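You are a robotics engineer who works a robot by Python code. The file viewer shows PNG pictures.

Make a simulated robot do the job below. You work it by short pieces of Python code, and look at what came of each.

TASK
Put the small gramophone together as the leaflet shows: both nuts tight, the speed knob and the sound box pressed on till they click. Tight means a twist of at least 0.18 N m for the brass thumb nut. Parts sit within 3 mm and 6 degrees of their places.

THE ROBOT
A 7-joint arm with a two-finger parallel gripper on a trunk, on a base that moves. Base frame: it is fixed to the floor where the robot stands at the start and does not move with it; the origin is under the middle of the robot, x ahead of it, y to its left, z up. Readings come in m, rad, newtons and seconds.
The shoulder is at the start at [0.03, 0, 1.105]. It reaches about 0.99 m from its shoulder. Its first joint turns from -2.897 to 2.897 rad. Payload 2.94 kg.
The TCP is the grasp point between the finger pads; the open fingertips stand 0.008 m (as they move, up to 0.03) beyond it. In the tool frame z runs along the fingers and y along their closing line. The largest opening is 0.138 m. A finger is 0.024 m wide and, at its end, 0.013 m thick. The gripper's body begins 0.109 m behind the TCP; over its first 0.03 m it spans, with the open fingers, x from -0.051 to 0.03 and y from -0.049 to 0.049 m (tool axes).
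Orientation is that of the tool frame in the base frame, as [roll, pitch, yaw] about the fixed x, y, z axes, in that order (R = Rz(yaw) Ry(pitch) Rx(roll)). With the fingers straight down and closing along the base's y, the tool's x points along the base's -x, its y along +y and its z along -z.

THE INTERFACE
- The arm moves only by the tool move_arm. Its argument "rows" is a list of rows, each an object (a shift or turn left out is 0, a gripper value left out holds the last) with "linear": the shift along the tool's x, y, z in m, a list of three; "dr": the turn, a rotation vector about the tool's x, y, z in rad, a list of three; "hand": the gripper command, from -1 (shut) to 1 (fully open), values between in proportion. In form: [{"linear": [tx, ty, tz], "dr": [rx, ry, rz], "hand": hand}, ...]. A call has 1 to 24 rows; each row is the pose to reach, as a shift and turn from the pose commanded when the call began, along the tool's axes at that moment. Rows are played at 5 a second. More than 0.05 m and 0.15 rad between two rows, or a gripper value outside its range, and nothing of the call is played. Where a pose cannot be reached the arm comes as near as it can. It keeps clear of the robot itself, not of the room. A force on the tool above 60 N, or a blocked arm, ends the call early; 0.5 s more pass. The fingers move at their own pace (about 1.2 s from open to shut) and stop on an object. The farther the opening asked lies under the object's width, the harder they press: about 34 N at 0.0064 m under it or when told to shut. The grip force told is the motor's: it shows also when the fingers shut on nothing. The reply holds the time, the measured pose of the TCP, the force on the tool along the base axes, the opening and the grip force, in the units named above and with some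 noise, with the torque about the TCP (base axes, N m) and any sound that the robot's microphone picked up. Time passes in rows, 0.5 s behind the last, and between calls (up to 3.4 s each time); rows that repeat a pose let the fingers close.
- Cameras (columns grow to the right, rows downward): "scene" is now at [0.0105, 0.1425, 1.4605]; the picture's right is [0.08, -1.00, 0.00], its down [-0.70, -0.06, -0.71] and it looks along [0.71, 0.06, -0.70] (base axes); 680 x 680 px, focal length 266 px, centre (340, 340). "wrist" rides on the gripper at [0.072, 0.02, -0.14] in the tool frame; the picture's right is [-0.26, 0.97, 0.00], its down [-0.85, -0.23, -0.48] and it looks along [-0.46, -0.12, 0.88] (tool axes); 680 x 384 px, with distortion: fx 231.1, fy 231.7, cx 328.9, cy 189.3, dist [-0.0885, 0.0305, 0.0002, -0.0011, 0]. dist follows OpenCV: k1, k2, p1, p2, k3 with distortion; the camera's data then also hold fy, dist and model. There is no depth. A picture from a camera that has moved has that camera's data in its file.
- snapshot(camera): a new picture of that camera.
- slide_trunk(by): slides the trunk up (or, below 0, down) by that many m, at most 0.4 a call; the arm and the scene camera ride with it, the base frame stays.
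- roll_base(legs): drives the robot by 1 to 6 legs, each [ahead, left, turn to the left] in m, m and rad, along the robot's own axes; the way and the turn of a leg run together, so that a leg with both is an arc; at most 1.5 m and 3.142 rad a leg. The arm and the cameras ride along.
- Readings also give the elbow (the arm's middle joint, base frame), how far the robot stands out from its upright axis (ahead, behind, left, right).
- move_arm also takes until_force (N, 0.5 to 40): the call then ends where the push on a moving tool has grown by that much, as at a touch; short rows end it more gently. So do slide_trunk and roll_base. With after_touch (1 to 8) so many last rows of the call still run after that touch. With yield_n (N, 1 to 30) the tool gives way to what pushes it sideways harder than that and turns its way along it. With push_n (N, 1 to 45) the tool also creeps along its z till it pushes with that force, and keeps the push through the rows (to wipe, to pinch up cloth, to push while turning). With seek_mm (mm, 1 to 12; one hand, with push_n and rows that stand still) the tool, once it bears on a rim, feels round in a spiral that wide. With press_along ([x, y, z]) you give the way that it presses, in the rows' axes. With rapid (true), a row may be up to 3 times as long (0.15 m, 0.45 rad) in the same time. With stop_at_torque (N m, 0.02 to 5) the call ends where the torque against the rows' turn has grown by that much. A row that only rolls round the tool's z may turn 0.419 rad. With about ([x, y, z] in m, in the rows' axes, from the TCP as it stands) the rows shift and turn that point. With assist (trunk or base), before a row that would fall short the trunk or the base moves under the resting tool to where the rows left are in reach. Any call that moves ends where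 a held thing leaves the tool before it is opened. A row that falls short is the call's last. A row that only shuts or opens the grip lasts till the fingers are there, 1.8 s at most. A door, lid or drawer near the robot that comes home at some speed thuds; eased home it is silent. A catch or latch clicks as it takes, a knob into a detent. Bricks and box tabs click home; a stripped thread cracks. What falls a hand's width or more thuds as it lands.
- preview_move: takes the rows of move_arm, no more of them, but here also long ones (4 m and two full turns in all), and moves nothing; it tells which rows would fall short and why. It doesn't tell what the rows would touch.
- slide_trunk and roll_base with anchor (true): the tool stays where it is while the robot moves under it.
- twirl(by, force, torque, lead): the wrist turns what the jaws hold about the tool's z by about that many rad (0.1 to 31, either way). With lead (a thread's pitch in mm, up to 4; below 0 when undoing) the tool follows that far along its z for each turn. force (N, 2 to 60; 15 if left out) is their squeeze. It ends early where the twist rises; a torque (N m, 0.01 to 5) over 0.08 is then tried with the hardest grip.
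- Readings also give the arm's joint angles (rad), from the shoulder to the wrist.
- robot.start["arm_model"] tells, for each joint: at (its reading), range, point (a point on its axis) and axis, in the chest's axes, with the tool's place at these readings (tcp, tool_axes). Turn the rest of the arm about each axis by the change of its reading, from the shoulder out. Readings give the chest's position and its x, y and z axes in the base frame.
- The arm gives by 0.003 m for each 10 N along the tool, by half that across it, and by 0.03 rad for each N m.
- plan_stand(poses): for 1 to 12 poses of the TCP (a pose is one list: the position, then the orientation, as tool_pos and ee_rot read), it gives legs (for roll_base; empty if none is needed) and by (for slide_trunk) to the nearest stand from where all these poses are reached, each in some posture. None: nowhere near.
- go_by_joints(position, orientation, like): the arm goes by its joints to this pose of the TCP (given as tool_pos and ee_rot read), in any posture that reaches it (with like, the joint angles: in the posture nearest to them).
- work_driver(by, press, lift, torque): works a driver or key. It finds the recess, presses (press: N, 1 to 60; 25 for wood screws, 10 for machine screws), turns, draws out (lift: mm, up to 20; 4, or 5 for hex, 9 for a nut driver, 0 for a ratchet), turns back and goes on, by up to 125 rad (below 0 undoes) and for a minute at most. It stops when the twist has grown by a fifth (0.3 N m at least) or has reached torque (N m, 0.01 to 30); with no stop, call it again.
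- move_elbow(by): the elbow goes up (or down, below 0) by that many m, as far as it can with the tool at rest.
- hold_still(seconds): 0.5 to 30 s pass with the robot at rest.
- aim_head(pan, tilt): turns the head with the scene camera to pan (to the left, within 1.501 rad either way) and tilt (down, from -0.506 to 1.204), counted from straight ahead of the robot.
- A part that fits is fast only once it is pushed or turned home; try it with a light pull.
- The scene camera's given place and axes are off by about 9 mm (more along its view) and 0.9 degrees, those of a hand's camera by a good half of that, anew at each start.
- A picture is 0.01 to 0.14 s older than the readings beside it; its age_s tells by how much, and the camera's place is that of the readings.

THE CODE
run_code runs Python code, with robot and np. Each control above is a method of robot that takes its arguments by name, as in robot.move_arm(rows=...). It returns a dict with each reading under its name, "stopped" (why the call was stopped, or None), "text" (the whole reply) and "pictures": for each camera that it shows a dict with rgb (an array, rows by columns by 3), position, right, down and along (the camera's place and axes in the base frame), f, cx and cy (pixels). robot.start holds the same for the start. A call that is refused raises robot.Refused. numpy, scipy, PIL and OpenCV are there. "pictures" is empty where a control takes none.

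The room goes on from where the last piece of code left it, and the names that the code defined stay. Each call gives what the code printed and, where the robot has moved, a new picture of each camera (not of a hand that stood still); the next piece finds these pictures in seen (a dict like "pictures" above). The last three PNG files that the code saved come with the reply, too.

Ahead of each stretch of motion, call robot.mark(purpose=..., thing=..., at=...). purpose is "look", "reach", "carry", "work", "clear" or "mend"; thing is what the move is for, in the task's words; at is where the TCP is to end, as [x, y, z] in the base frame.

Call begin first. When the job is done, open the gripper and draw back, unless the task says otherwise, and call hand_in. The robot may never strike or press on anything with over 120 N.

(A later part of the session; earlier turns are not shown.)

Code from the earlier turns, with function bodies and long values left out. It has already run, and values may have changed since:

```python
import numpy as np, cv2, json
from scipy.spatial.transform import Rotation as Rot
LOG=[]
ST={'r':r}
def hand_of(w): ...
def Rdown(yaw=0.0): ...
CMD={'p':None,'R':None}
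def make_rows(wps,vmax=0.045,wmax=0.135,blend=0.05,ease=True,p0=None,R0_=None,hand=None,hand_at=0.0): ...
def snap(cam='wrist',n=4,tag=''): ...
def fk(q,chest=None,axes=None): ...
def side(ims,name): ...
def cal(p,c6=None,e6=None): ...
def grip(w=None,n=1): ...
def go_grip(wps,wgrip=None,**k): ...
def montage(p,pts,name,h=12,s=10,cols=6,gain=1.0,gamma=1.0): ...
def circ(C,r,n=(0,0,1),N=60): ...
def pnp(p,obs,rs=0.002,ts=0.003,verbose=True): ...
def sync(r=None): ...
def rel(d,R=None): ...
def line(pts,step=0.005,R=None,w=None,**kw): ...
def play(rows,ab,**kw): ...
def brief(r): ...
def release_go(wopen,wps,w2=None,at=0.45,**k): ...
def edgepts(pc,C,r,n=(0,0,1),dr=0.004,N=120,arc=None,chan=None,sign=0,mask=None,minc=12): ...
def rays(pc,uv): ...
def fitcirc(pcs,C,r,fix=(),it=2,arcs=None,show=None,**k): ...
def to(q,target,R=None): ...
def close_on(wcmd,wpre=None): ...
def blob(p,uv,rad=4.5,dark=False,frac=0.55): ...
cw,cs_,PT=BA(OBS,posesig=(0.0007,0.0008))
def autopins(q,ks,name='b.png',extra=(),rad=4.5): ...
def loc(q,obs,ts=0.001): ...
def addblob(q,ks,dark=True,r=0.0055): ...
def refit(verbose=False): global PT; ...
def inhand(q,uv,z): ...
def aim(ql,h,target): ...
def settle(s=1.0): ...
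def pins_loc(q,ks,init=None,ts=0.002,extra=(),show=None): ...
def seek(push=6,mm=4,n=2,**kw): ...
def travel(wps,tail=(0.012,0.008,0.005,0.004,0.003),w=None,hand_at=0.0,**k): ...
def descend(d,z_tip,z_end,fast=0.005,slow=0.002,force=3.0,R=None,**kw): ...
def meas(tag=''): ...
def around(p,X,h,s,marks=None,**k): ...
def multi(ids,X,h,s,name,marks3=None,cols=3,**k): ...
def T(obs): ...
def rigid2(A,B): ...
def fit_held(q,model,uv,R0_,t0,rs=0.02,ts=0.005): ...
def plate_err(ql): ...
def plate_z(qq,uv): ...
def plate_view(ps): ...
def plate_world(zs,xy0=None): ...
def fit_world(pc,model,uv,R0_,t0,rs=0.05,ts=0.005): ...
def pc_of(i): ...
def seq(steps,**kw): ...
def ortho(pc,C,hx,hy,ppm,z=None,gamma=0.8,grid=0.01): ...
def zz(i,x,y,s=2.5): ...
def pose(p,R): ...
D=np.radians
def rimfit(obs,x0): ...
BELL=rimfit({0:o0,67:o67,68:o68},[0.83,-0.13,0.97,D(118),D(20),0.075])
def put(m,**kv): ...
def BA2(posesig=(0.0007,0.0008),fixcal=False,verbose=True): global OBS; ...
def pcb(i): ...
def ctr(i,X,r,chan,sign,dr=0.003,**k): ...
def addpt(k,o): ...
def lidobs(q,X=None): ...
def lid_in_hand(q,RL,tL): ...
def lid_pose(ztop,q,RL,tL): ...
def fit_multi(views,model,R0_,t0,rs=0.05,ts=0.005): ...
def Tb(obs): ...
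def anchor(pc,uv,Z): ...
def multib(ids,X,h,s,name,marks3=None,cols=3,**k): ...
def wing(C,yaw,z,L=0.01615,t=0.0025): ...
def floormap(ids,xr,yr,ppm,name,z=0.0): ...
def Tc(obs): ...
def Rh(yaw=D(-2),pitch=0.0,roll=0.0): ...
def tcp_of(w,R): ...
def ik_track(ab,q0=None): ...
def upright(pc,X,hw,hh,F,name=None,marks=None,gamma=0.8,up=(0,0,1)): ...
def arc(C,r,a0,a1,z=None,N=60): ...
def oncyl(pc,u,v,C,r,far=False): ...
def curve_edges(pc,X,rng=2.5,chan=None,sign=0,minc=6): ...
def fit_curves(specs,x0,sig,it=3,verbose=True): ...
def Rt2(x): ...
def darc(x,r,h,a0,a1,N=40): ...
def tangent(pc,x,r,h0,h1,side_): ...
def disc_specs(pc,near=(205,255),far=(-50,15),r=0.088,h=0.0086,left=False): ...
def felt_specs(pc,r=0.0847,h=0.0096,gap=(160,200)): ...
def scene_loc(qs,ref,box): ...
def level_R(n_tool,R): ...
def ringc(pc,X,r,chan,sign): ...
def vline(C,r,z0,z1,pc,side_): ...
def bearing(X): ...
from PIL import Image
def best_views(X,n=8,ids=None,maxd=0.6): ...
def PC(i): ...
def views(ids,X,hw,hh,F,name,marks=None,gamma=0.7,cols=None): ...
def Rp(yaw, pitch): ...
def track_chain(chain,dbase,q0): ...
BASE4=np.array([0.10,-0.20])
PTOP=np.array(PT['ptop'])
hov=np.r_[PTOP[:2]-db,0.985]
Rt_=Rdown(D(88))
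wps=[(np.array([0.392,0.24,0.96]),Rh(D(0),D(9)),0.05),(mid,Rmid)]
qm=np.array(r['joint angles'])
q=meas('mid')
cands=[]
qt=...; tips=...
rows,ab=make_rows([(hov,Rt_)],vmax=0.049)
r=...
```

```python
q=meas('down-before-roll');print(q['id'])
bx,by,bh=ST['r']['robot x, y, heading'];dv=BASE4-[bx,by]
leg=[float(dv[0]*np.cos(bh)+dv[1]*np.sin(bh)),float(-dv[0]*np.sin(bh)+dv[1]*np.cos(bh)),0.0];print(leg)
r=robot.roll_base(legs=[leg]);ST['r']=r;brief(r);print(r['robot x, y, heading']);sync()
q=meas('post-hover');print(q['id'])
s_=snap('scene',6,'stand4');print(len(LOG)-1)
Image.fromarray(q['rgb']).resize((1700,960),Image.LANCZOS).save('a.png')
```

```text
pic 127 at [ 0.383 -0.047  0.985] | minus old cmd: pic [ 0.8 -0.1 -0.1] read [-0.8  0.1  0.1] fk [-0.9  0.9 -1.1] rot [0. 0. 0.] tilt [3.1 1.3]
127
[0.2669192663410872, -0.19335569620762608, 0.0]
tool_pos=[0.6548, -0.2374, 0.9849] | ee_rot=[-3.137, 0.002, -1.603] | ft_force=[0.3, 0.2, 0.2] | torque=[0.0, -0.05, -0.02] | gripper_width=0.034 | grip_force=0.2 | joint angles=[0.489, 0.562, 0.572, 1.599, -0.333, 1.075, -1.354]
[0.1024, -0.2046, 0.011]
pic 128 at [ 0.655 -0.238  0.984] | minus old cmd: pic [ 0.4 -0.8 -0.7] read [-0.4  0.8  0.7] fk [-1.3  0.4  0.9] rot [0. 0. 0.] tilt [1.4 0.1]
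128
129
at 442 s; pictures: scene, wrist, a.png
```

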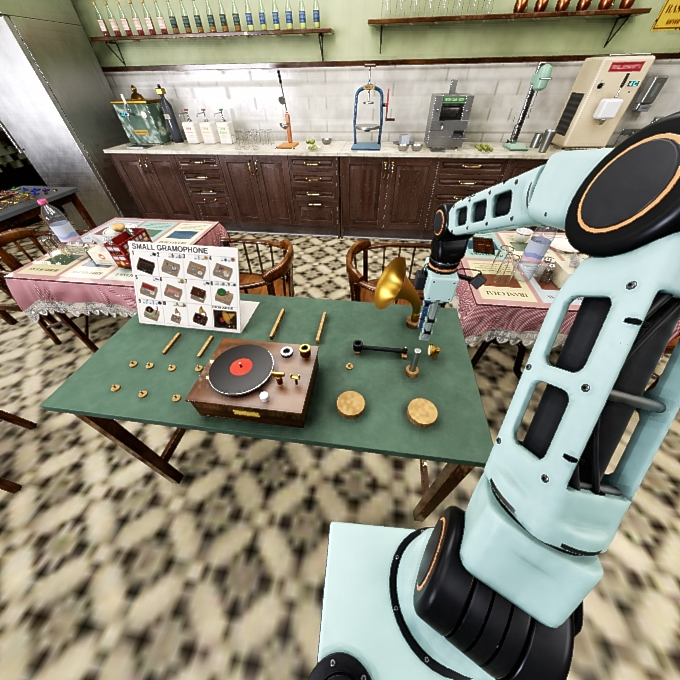

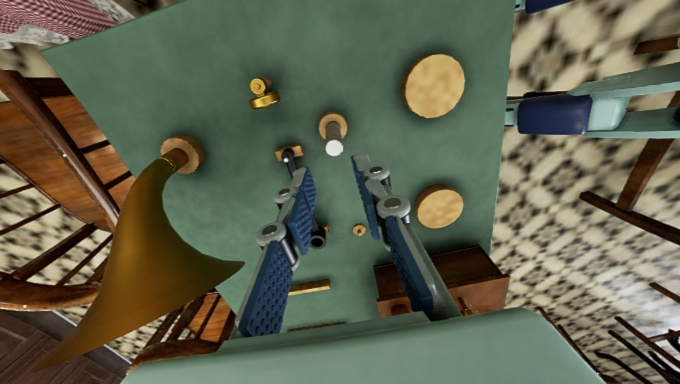

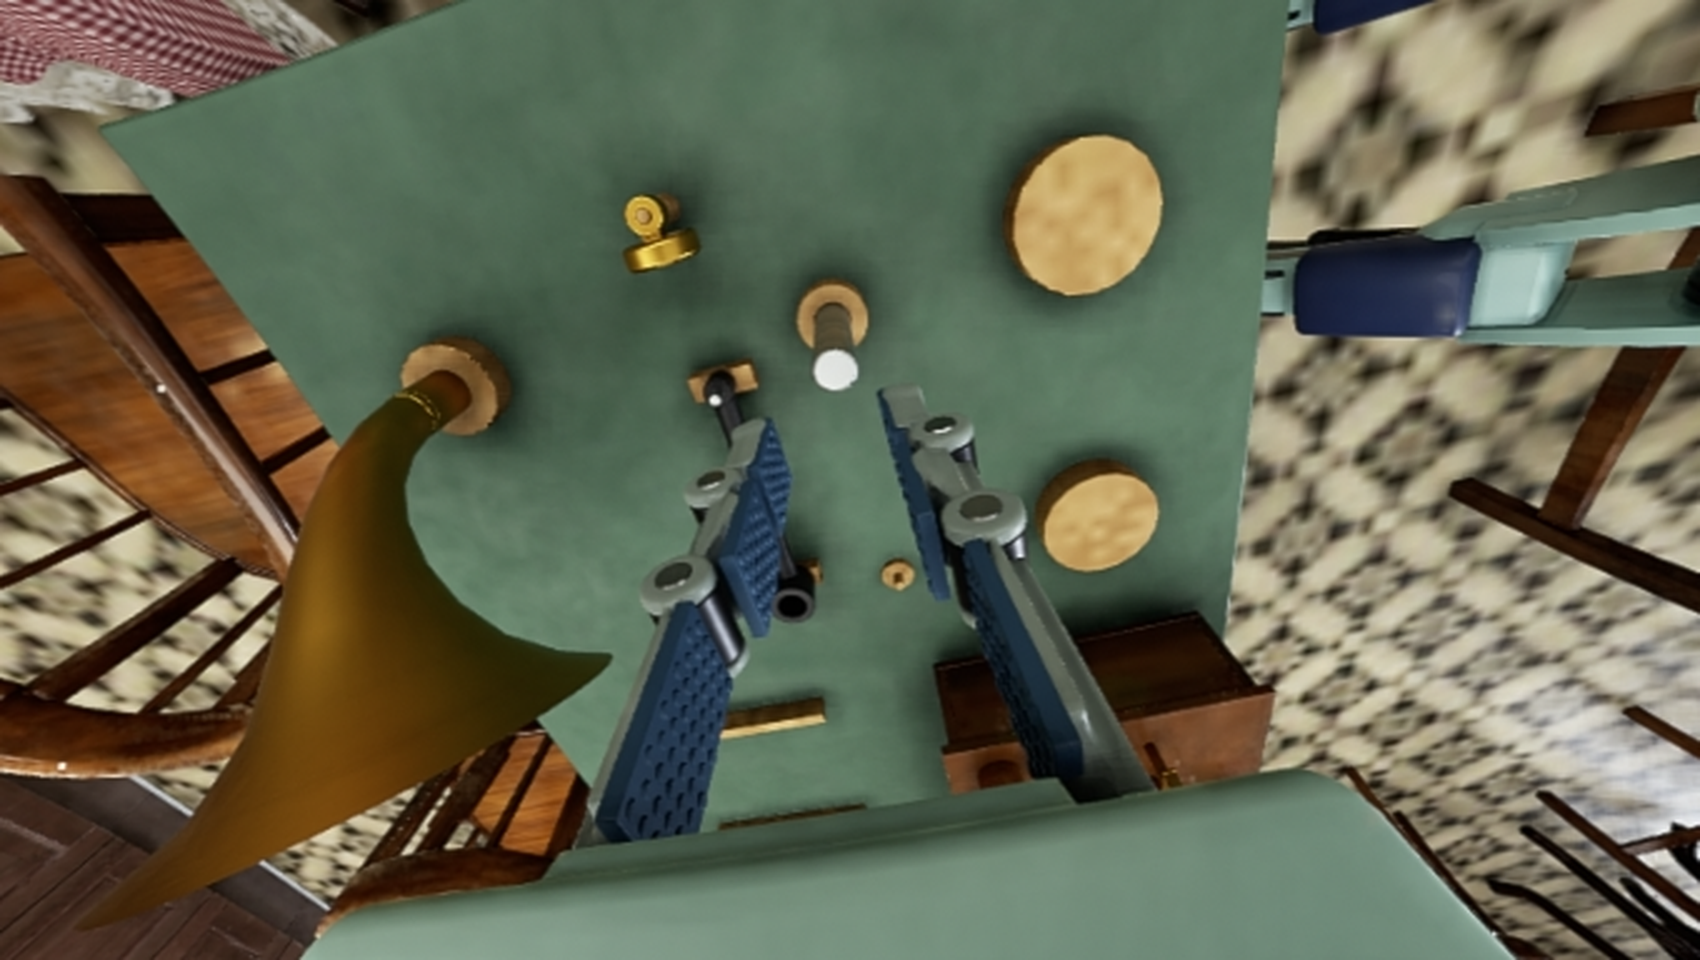

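```python
np.set_printoptions(precision=4)
pc=cal(q)
xa=fitcirc([pc],PTOP,0.0088,fix='z',chan=[1,1,1],sign=-1,dr=0.003)
xb=fitcirc([pc],np.r_[PTOP[:2],0.801],0.020,fix='z',chan=[2,-1,-1],sign=-1,dr=0.003)
xr=fitcirc([pc],np.array(PT['ring']),0.0098,fix='z',chan=[1,1,1],sign=1,dr=0.003)
print(PTOP,PT['ring'],PT['apin'])
pk=views([128],PTOP-[0,0,0.04],0.035,0.035,12000,'a.png',marks=[circ(xa[:3],xa[3]),circ(xb[:3],xb[3]),circ(np.r_[xa[:2],0.801],0.0095)])
pk2=views([128],np.array([0.725,-0.305,0.82]),0.03,0.03,16000,'b.png',marks=[np.array(PT['sbc'])])
print(q['tp'],q['tR'][:,2])
```

```text
circle [ 0.653  -0.2378  0.8891  0.0091] n [120] mad mm 0.13
circle [ 0.6532 -0.238   0.801   0.0203] n [98] mad mm 0.16
circle [ 0.7351 -0.0613  0.8204  0.0102] n [120] mad mm 0.07
[ 0.6524 -0.2356  0.8891] [ 0.7346 -0.0598  0.8204] [ 0.7281 -0.2171  0.8208]
[ 0.6549 -0.2381  0.9844] [ 0.0014  0.0001 -1.    ]
at 442 s; pictures: a.png, b.png
```

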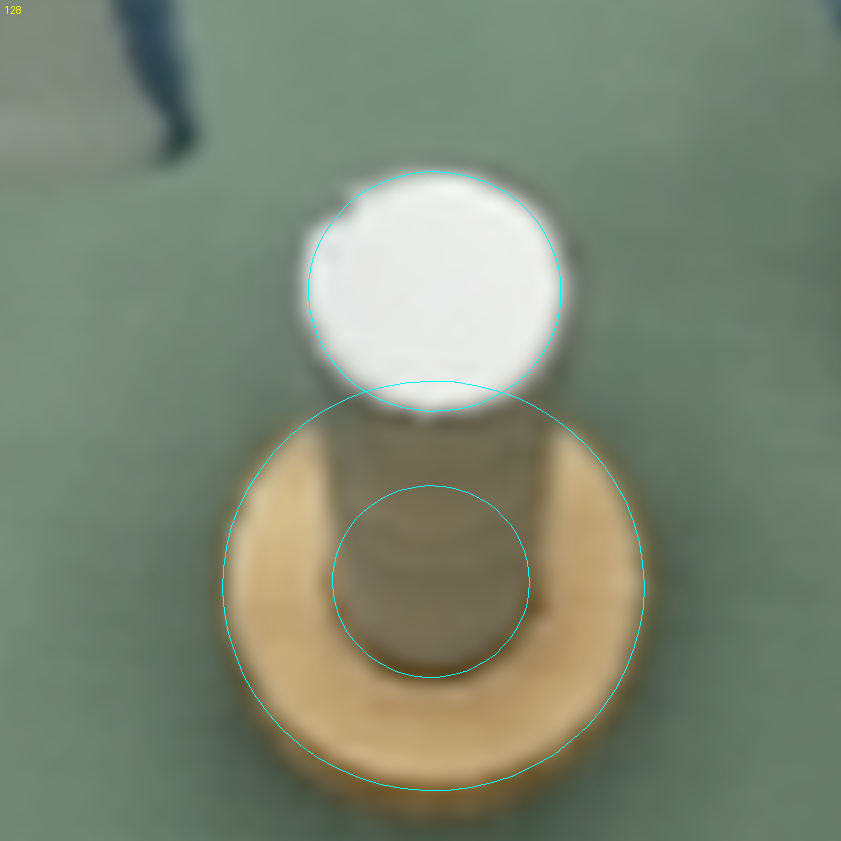

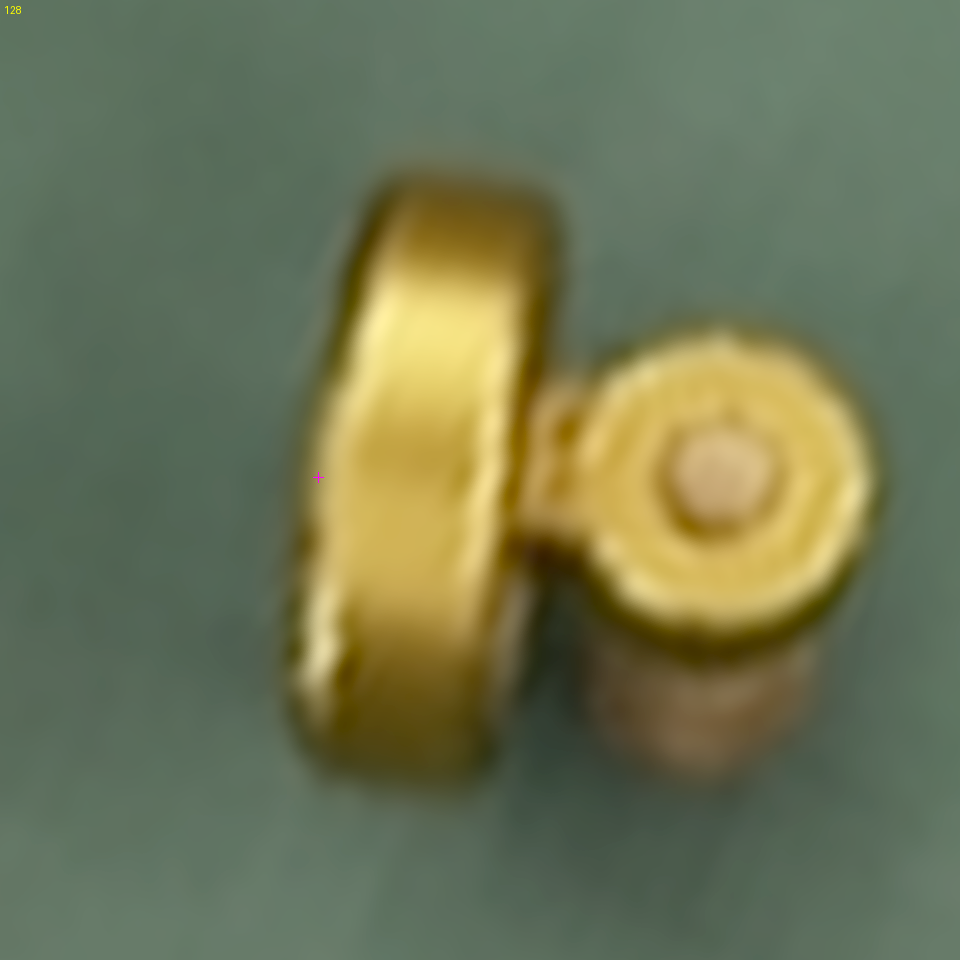

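```python
d=xa[:2]-q['tp'][:2];print(d)
robot.mark(purpose="reach",thing="steel post",at=[xa[0],xa[1],0.891])
e=np.r_[CMD['p'][:2]+d,0.891]
r=travel([(np.r_[e[:2],0.945],Rdown(D(88)),0.02),(e,Rdown(D(88)))],tail=(0.010,0.007,0.005,0.003),vmax=0.025)
q=meas('post-around');pc=cal(q);print(q['id'])
xa2=fitcirc([pc],xa[:3],0.0091,fix='z',chan=[1,1,1],sign=-1,dr=0.003)
xb2=fitcirc([pc],xb[:3],0.0203,fix='z',chan=[2,-1,-1],sign=-1,dr=0.003)
print('in hand',q['tR'].T@(xa2[:3]-q['tp']),q['tR'].T@(xb2[:3]-q['tp']))
```

```text
[-0.0019  0.0003]
tool_pos=[0.6528, -0.2372, 0.8922] | ee_rot=[-3.137, 0.0, -1.603] | ft_force=[-0.1, -0.5, 0.5] | torque=[-0.03, -0.05, 0.0] | gripper_width=0.034 | grip_force=0.0 | joint angles=[0.443, 0.688, 0.504, 1.688, -0.412, 0.871, -1.293]
pic 130 at [ 0.6526 -0.2374  0.8909] | minus old cmd: pic [-0.2  0.3 -1.2] read [-0.2  0.6  1.2] fk [-1.8  0.7 -0.4] rot [-0.5 -2.6  4.6] tilt [ 2.6 -0.4]
130
circle [ 0.6525 -0.2377  0.8891  0.009 ] n [120] mad mm 0.21
circle [ 0.6523 -0.2393  0.801   0.0209] n [99] mad mm 0.69
in hand [0.0002 0.     0.0018] [0.0019 0.0004 0.0899]
at 445 s; pictures: scene, wrist
```

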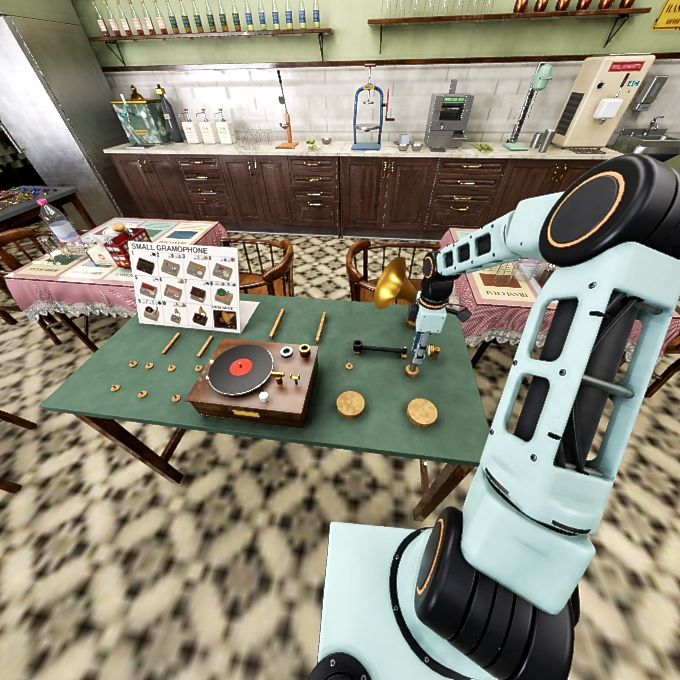

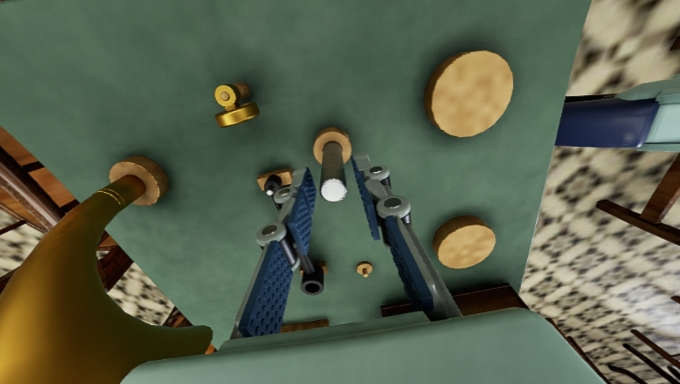

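```python
r=close_on(0.0145,0.026)
w_post=r['gripper_width']
qg=meas('post-grip');print(qg['id'])
SOCK=np.array([0.6247,0.0924,0.9006])
robot.mark(purpose="carry",thing="steel post",at=[SOCK[0],SOCK[1],0.985])
assert 0.016<w_post<0.0215
p0=CMD['p'].copy()
r=line([[0,0,0.028]],step=0.007,until_force=10)
print(r['ft_force'])
```

```text
tool_pos=[0.6522, -0.2377, 0.8922] | ee_rot=[-3.137, 0.0, -1.603] | ft_force=[-1.0, 0.6, 0.4] | torque=[0.04, 0.01, 0.02] | gripper_width=0.02 | grip_force=20.2 | joint angles=[0.445, 0.686, 0.504, 1.688, -0.41, 0.871, -1.295]
   >> mean force: [0.12, 0.21, 0.1]
pic 131 at [ 0.6523 -0.2376  0.8912] | minus old cmd: pic [ 0.4 -0.2 -0.6] read [-0.4 -0.3  1.3] fk [-1.  -0.4  0.6] rot [-0.1 -2.3  3.2] tilt [ 3.1 -0.2]
131
tool_pos=[0.6516, -0.2366, 0.9201] | ee_rot=[-3.135, 0.0, -1.603] | ft_force=[0.1, 0.6, -0.2] | torque=[-0.01, -0.03, -0.01] | gripper_width=0.02 | grip_force=20.1 | joint angles=[0.459, 0.641, 0.525, 1.674, -0.384, 0.927, -1.314]
[0.1, 0.6, -0.2]
at 448 s; pictures: scene, wrist
```

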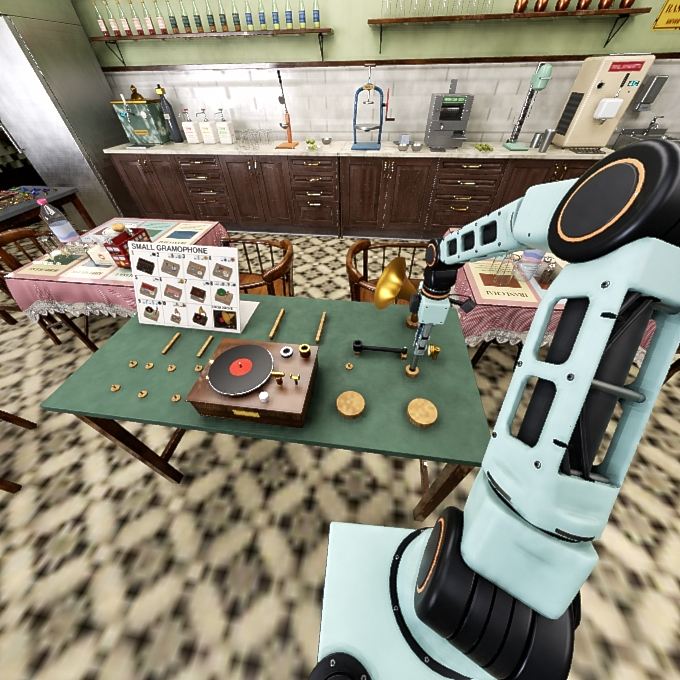

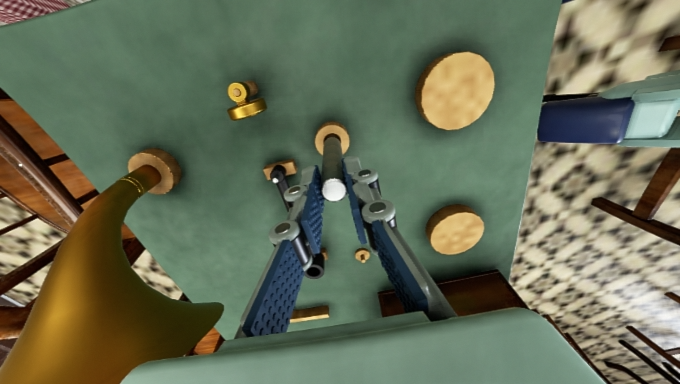

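```python
q1_=meas('post-lifted');print(q1_['id'])
p0=CMD['p'].copy();R88=Rdown(D(88))
e=np.r_[SOCK[:2],1.020]
wps=[(p0+[-0.004,0.01,0.06],R88,0.04),(np.array([0.632,-0.04,1.05]),R88,0.06),(np.r_[e[:2],1.050],R88,0.02),(e,R88)]
rows,ab=make_rows(wps,vmax=0.049);print(robot.preview_move(rows=rows)['text'])
r=travel(wps,tail=(0.006,0.004,0.003),vmax=0.045)
q=meas('post-over-socket');pc=cal(q);print(q['id'])
s_=snap('scene',6,'post-over-socket');print(len(LOG)-1)
hb=np.array([0.0003,0,0.108])
B_=q['tp']+q['tR']@hb
pk=views([q1_['id'],q['id']],SOCK,0.03,0.03,14000,'a.png')
pk=views([q['id']],SOCK+[0,0,0.005],0.03,0.03,16000,'a.png',marks=[circ(SOCK,0.0158),circ(SOCK,0.0104),circ(B_,0.01)])
```

```text
pic 132 at [ 0.6521 -0.2378  0.9197] | minus old cmd: pic [ 0.8 -1.6  1. ] read [-0.7  1.   0.9] fk [-1.2  0.   0.3] rot [ 0.2 -1.4  0.2] tilt [2.8 0. ]
132
every row is in reach
tool_pos=[0.6262, 0.0921, 1.0194] | ee_rot=[3.136, -0.001, -1.612] | ft_force=[0.2, -0.2, -1.2] | torque=[0.02, 0.01, -0.01] | gripper_width=0.02 | grip_force=19.6 | joint angles=[-0.155, 0.688, 0.616, 1.302, -0.391, 1.276, -0.74]
pic 133 at [0.6256 0.0916 1.0199] | minus old cmd: pic [ 2.4 -1.5 -0.6] read [ 1.5 -0.3 -0.6] fk [ 0.2 -1.7  0.7] rot [-0.7  5.  -5.6] tilt [-5.  -0.7]
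133
134
at 451 s; pictures: scene, wrist, a.png
```

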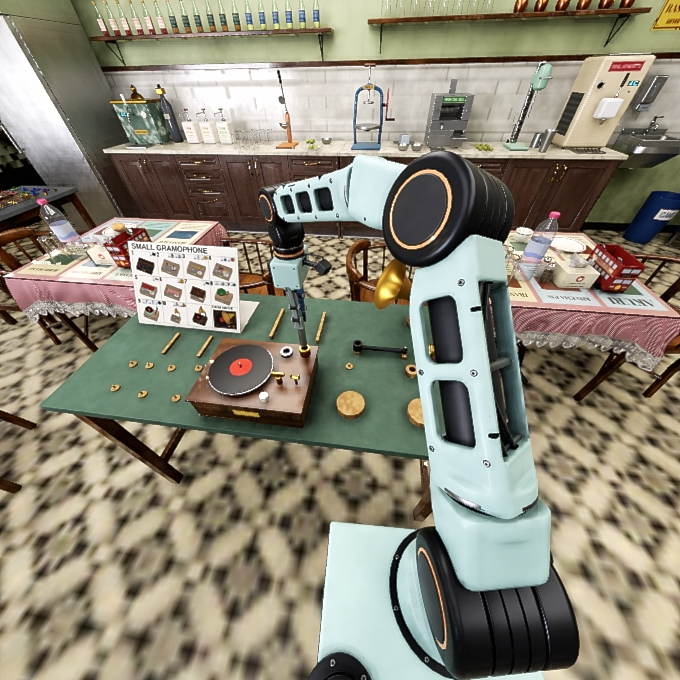

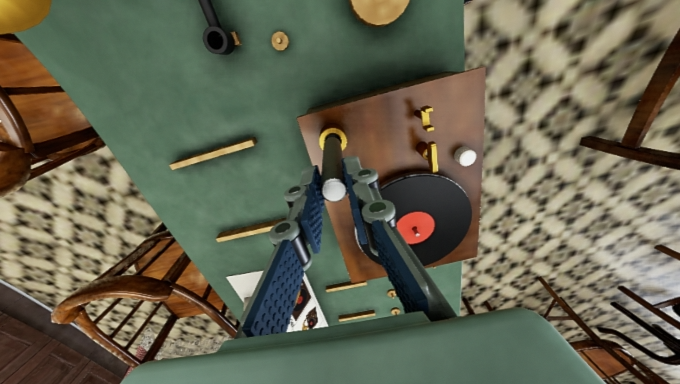

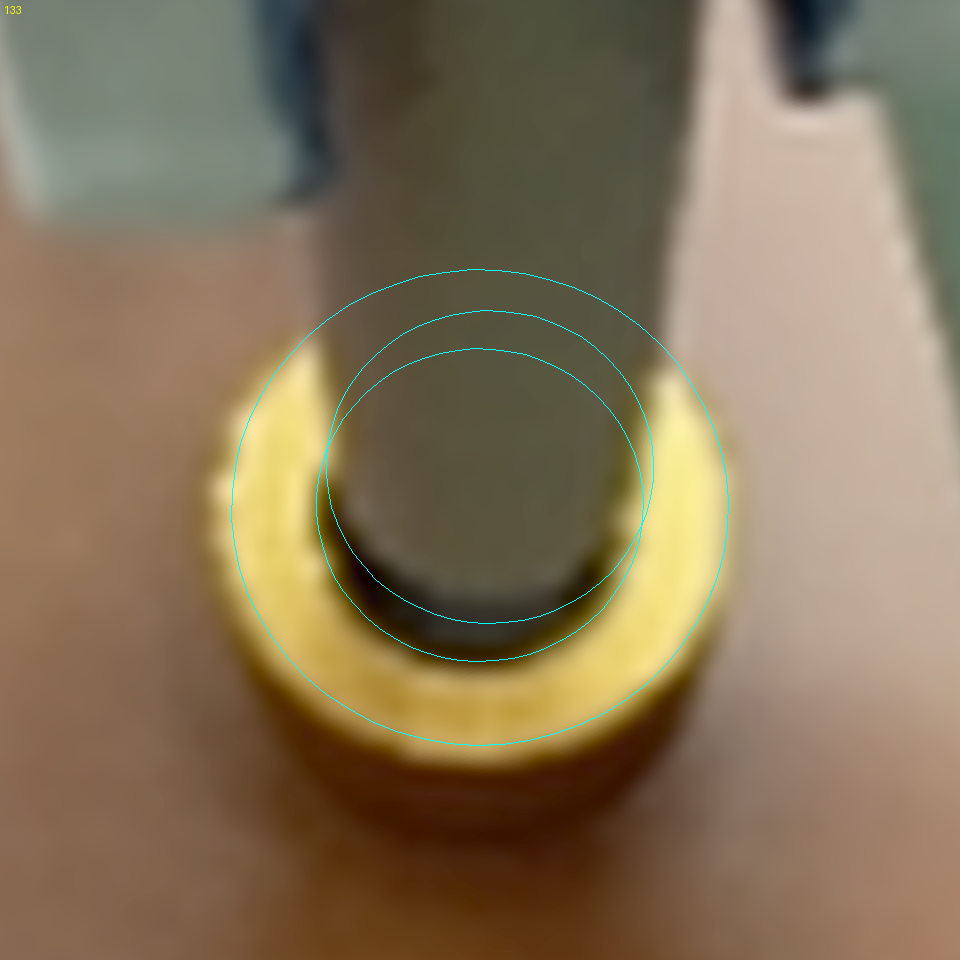

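```python
xs=fitcirc([pc],SOCK,0.0162,fix='z',chan=[1,1,-2],sign=-1,dr=0.003,arcs=[(170,370)]) if False else None
ps=cal(LOG[134])
pk=views([ps],SOCK+[0,0,0.02],0.035,0.05,9000,'a.png',marks=[circ(SOCK,0.0158),circ(B_,0.01),circ(B_+[0,0,0.05],0.01)],gamma=0.7)
pk=views([ps],SOCK+[0,0,0.02],0.035,0.05,9000,'b.png',gamma=0.7)
side([Image.open('a.png'),Image.open('b.png')],'a.png')
B1=q1_['tp']+q1_['tR']@hb
pk=views([131,132],B1,0.03,0.03,15000,'b.png',marks=[circ(B1,0.01)])
```

```text
at 451 s; pictures: a.png, b.png
```

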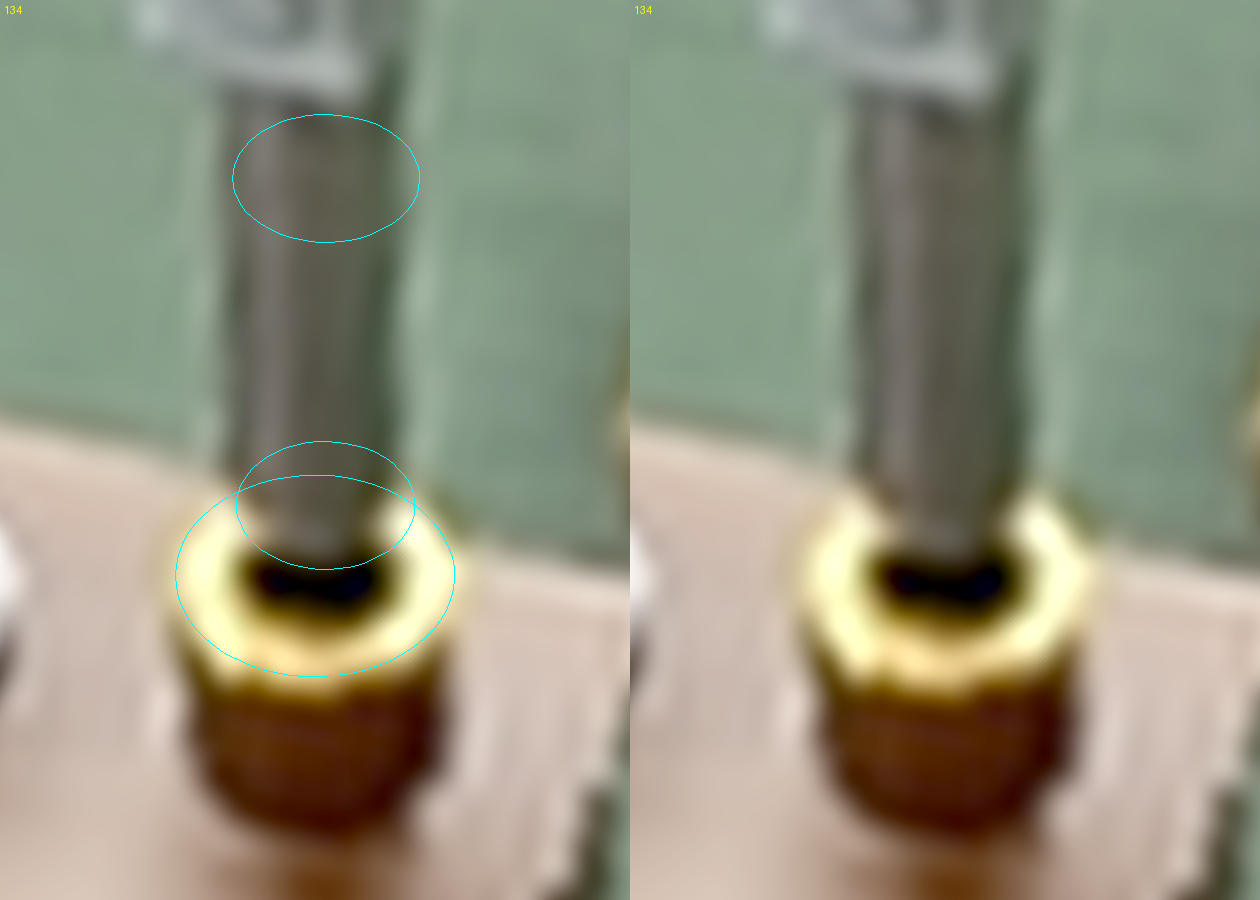

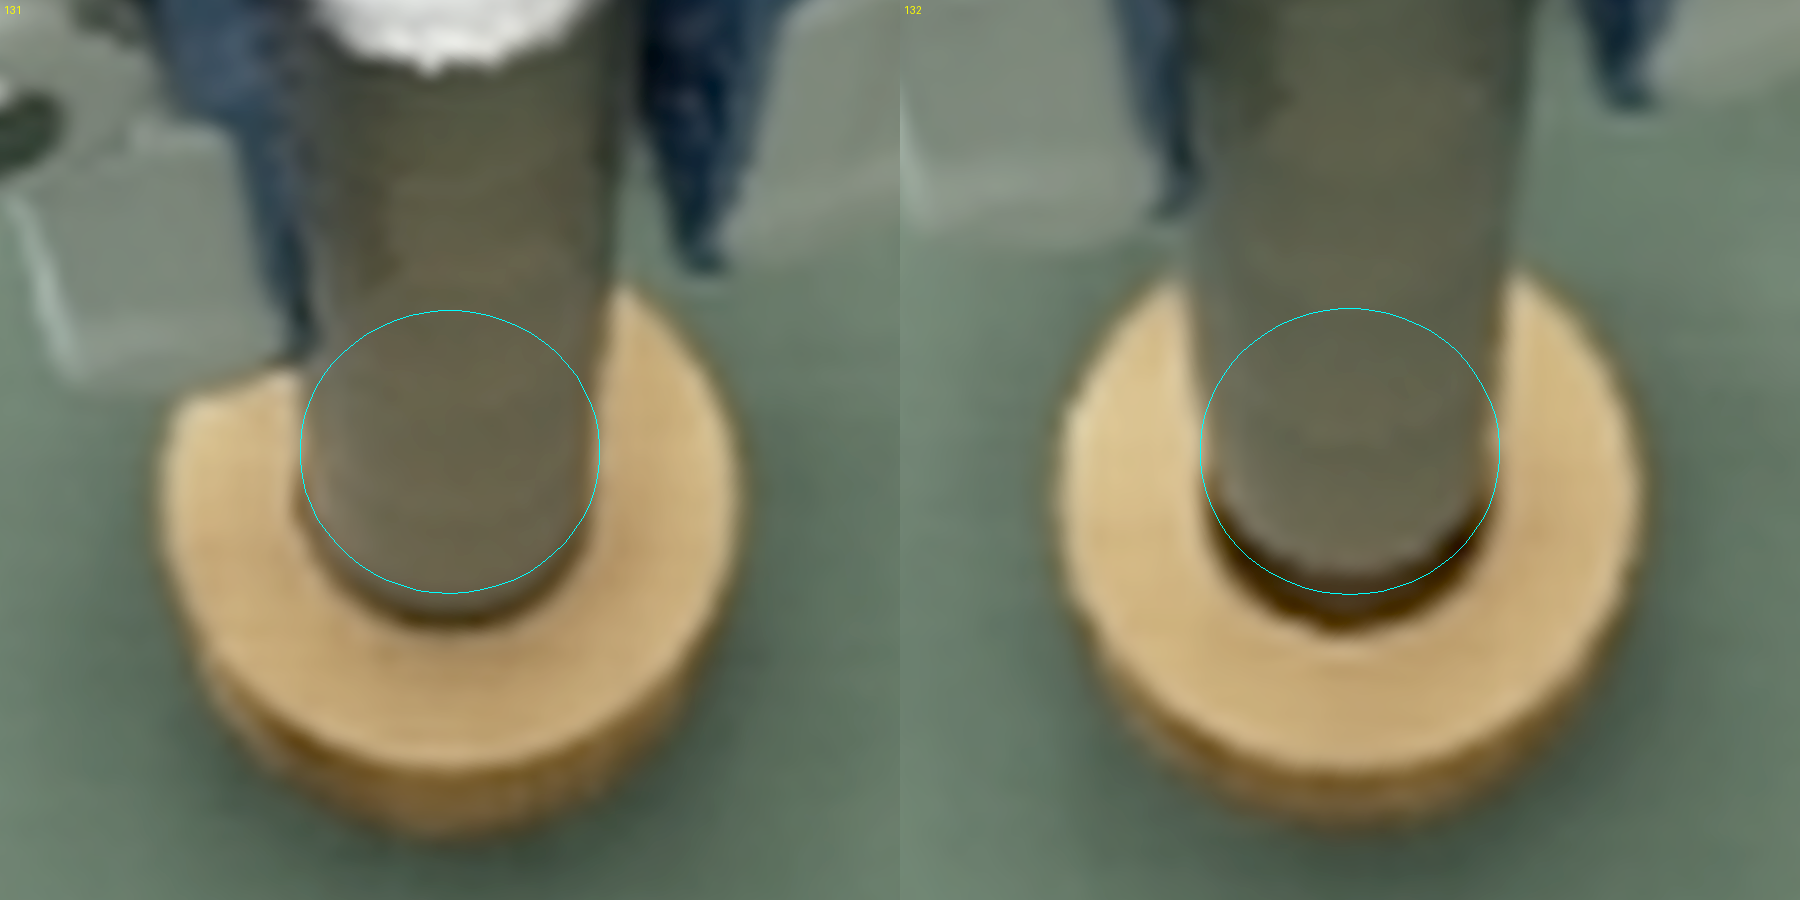

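```python
r=descend([-0.0006,0.0],z_tip=1.0065,z_end=0.970,fast=0.004,slow=0.002,force=3.5)
q=meas('post-in');pc=cal(q);print(q['id'])
s_=snap('scene',6,'post-in');sid=len(LOG)-1
pk=views([q['id'],cal(LOG[sid])],SOCK+[0,0,0.005],0.03,0.03,14000,'a.png')
```

```text
tool_pos=[0.6251, 0.0922, 0.9809] | ee_rot=[-3.138, 0.0, -1.613] | ft_force=[-1.2, 0.1, -0.1] | torque=[0.02, 0.02, -0.04] | gripper_width=0.02 | grip_force=19.4 | joint angles=[-0.159, 0.717, 0.597, 1.368, -0.412, 1.18, -0.721]
   >> stopped in row 14: the force on the tool changed by as much as was asked; the commanded pose now lies on the row's line, as far along as the tool got
pic 135 at [0.625  0.0915 0.981 ] | minus old cmd: pic [ 0.9 -0.5 -0.2] read [0.1 0.6 0.2] fk [-1.2 -0.6  1.3] rot [ 0.5 -1.9 -3.2] tilt [0.4 0.2]
135
at 454 s; pictures: scene, wrist, a.png
```

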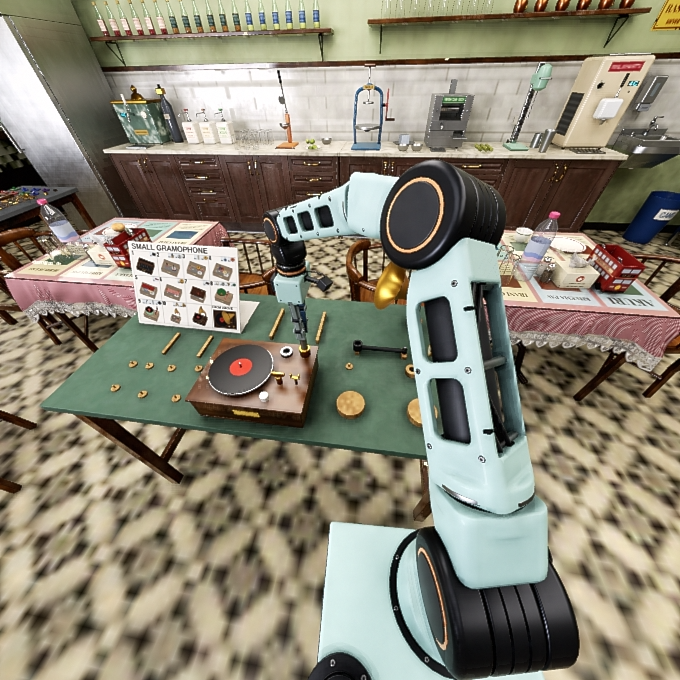

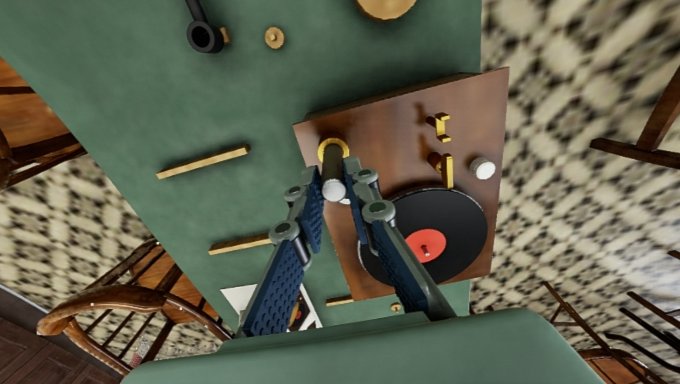

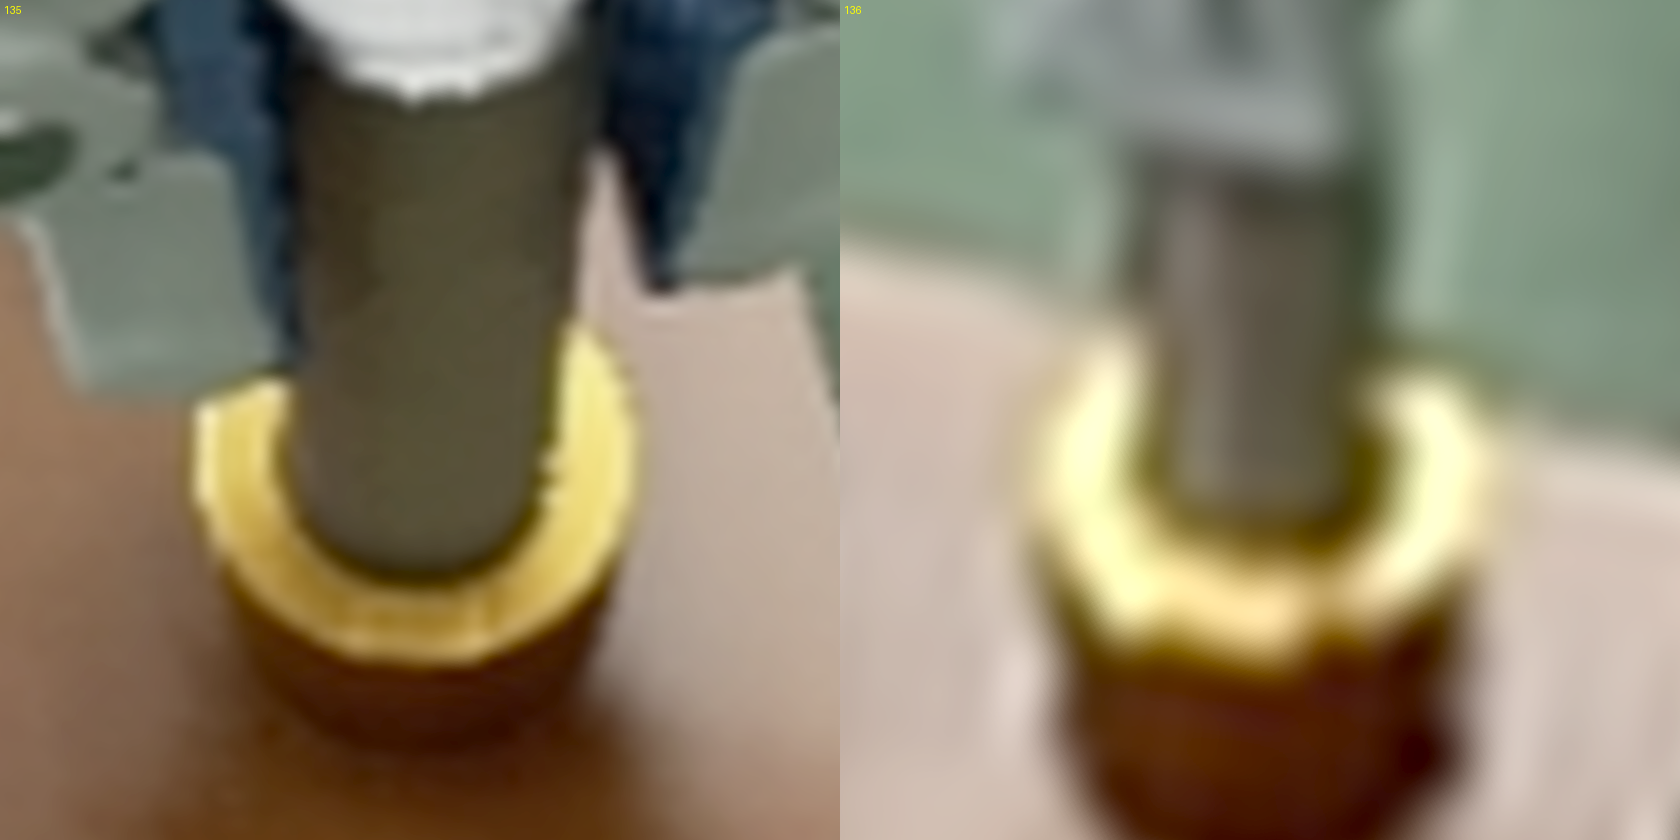

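```python
robot.mark(purpose="clear",thing="steel post",at=[CMD['p'][0],CMD['p'][1],1.025])
r=grip(0.044,1)
q=meas('post-released');pc=cal(q);print(q['id'])
xp=fitcirc([pc],np.r_[SOCK[:2],0.979],0.009,fix='z',chan=[1,1,1],sign=-1,dr=0.003,show='a.png')
xs=fitcirc([pc],SOCK,0.016,fix='z',chan=[1,1,-2],sign=-1,dr=0.003,arcs=[[(170,350)]],show='b.png')
RING=np.array(PT['ring']);APIN=np.array(PT['apin'])
p0=CMD['p'].copy()
robot.mark(purpose="reach",thing="tone arm",at=[RING[0],RING[1],0.830])
e=np.r_[RING[:2]+[0.0003,-0.001],0.875]
wps=[(p0+[0,0,0.055],R88,0.012),(np.array([0.70,-0.005,1.01]),R88,0.04),(np.r_[e[:2],0.935],R88,0.02),(e,R88)]
rows,ab=make_rows(wps,vmax=0.045);print(np.array([a_[0] for a_ in ab]))
# horn bell rim: distance to the hand's axis along the way
Bc=BELL[:3];bn=np.array([np.cos(BELL[3])*np.cos(BELL[4]),np.sin(BELL[3])*np.cos(BELL[4]),np.sin(BELL[4])]);rim=circ(Bc,BELL[5],bn,120)
for p_,R_ in ab[-6:]:
    L_=(rim-p_)@R_;i_=np.hypot(L_[:,0],L_[:,1]).argmin();print(p_,L_[i_])
```

```text
tool_pos=[0.6245, 0.094, 0.9799] | ee_rot=[-3.138, 0.0, -1.613] | ft_force=[0.0, -1.1, 0.1] | torque=[0.01, 0.01, 0.01] | gripper_width=0.0439 | grip_force=0.0 | joint angles=[-0.162, 0.717, 0.597, 1.367, -0.412, 1.182, -0.719]
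   >> mean force: [-0.1, 0.04, 0.23]
pic 137 at [0.6247 0.0927 0.9809] | minus old cmd: pic [ 1.4  2.2 -0.5] read [-0.5  2.5 -1.1] fk [-1.9  0.8  1.3] rot [ 1.6 -0.1 -2.2] tilt [-0.9  1.5]
137
circle [0.6235 0.0904 0.979  0.009 ] n [120] mad mm 0.28
circle [0.624  0.0917 0.9006 0.0158] n [60] mad mm 0.09
[[ 0.6247  0.0927  0.997 ]
 [ 0.6252  0.0921  1.0292]
 [ 0.6483  0.0622  1.0278]
 [ 0.6723  0.0309  1.0195]
 [ 0.6952  0.0004  1.0068]
 [ 0.713  -0.0257  0.9821]
 [ 0.7271 -0.0483  0.9518]
 [ 0.7349 -0.0608  0.9153]
 [ 0.7349 -0.0608  0.8884]
 [ 0.7349 -0.0608  0.875 ]]
[0.6952 0.0004 1.0068] [ 0.131  -0.1079  0.087 ]
[ 0.713  -0.0257  0.9821] [ 0.1054 -0.0892  0.0624]
[ 0.7271 -0.0483  0.9518] [ 0.0855 -0.0718  0.0287]
[ 0.7349 -0.0608  0.9153] [ 0.0733 -0.0635 -0.0078]
[ 0.7349 -0.0608  0.8884] [ 0.0733 -0.0635 -0.0347]
[ 0.7349 -0.0608  0.875 ] [ 0.0733 -0.0635 -0.0481]
at 455 s; pictures: scene, wrist, a.png, b.png
```

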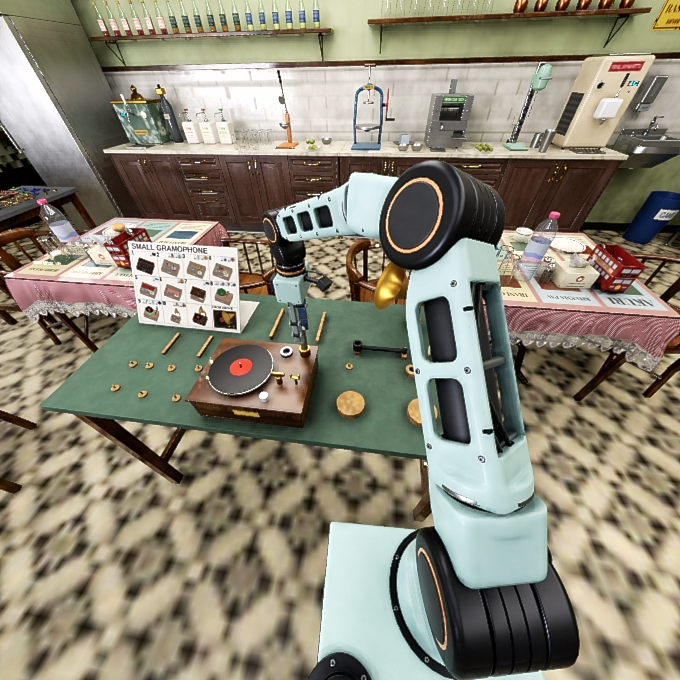

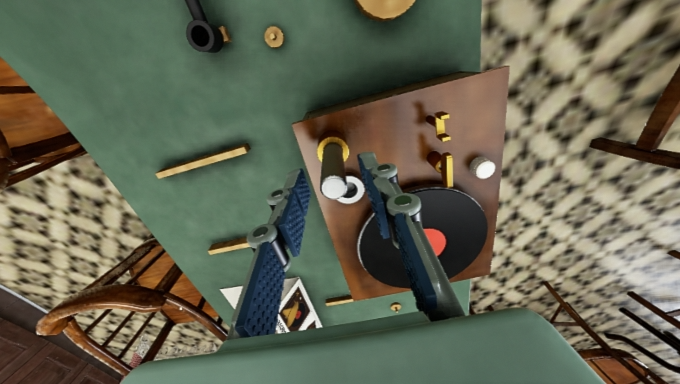

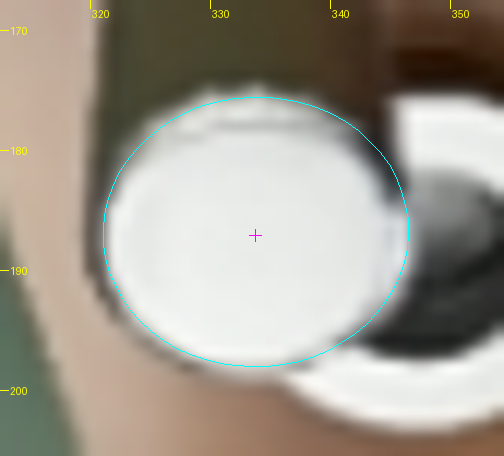

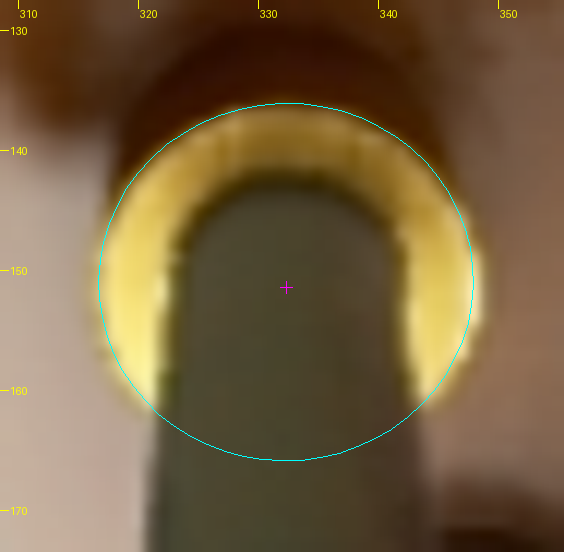

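```python
def boxm(tp,tR,lo,hi):
    L=[]
    for ax in range(3):
        o=[k for k in range(3) if k!=ax]
        for u_ in (lo[o[0]],hi[o[0]]):
            for v_ in (lo[o[1]],hi[o[1]]):
                a_=np.zeros((2,3));a_[:,ax]=[lo[ax],hi[ax]];a_[:,o[0]]=u_;a_[:,o[1]]=v_;L.append(tp+a_@tR.T)
    return L
q133=LOG[133];q128=LOG[128]
ims=[]
for qq,si in ((q133,134),(q128,129)):
    X=qq['tp']+qq['tR']@[0.03,0,-0.14]
    mk=boxm(qq['tp'],qq['tR'],(0.055,-0.006,-0.18),(0.105,0.042,-0.13))
    views([cal(LOG[si])],X,0.11,0.11,4000,'/tmp/_w.bmp',marks=mk);ims.append(Image.open('/tmp/_w.bmp').copy())
side(ims,'a.png')
```

```text
at 455 s; pictures: a.png
```

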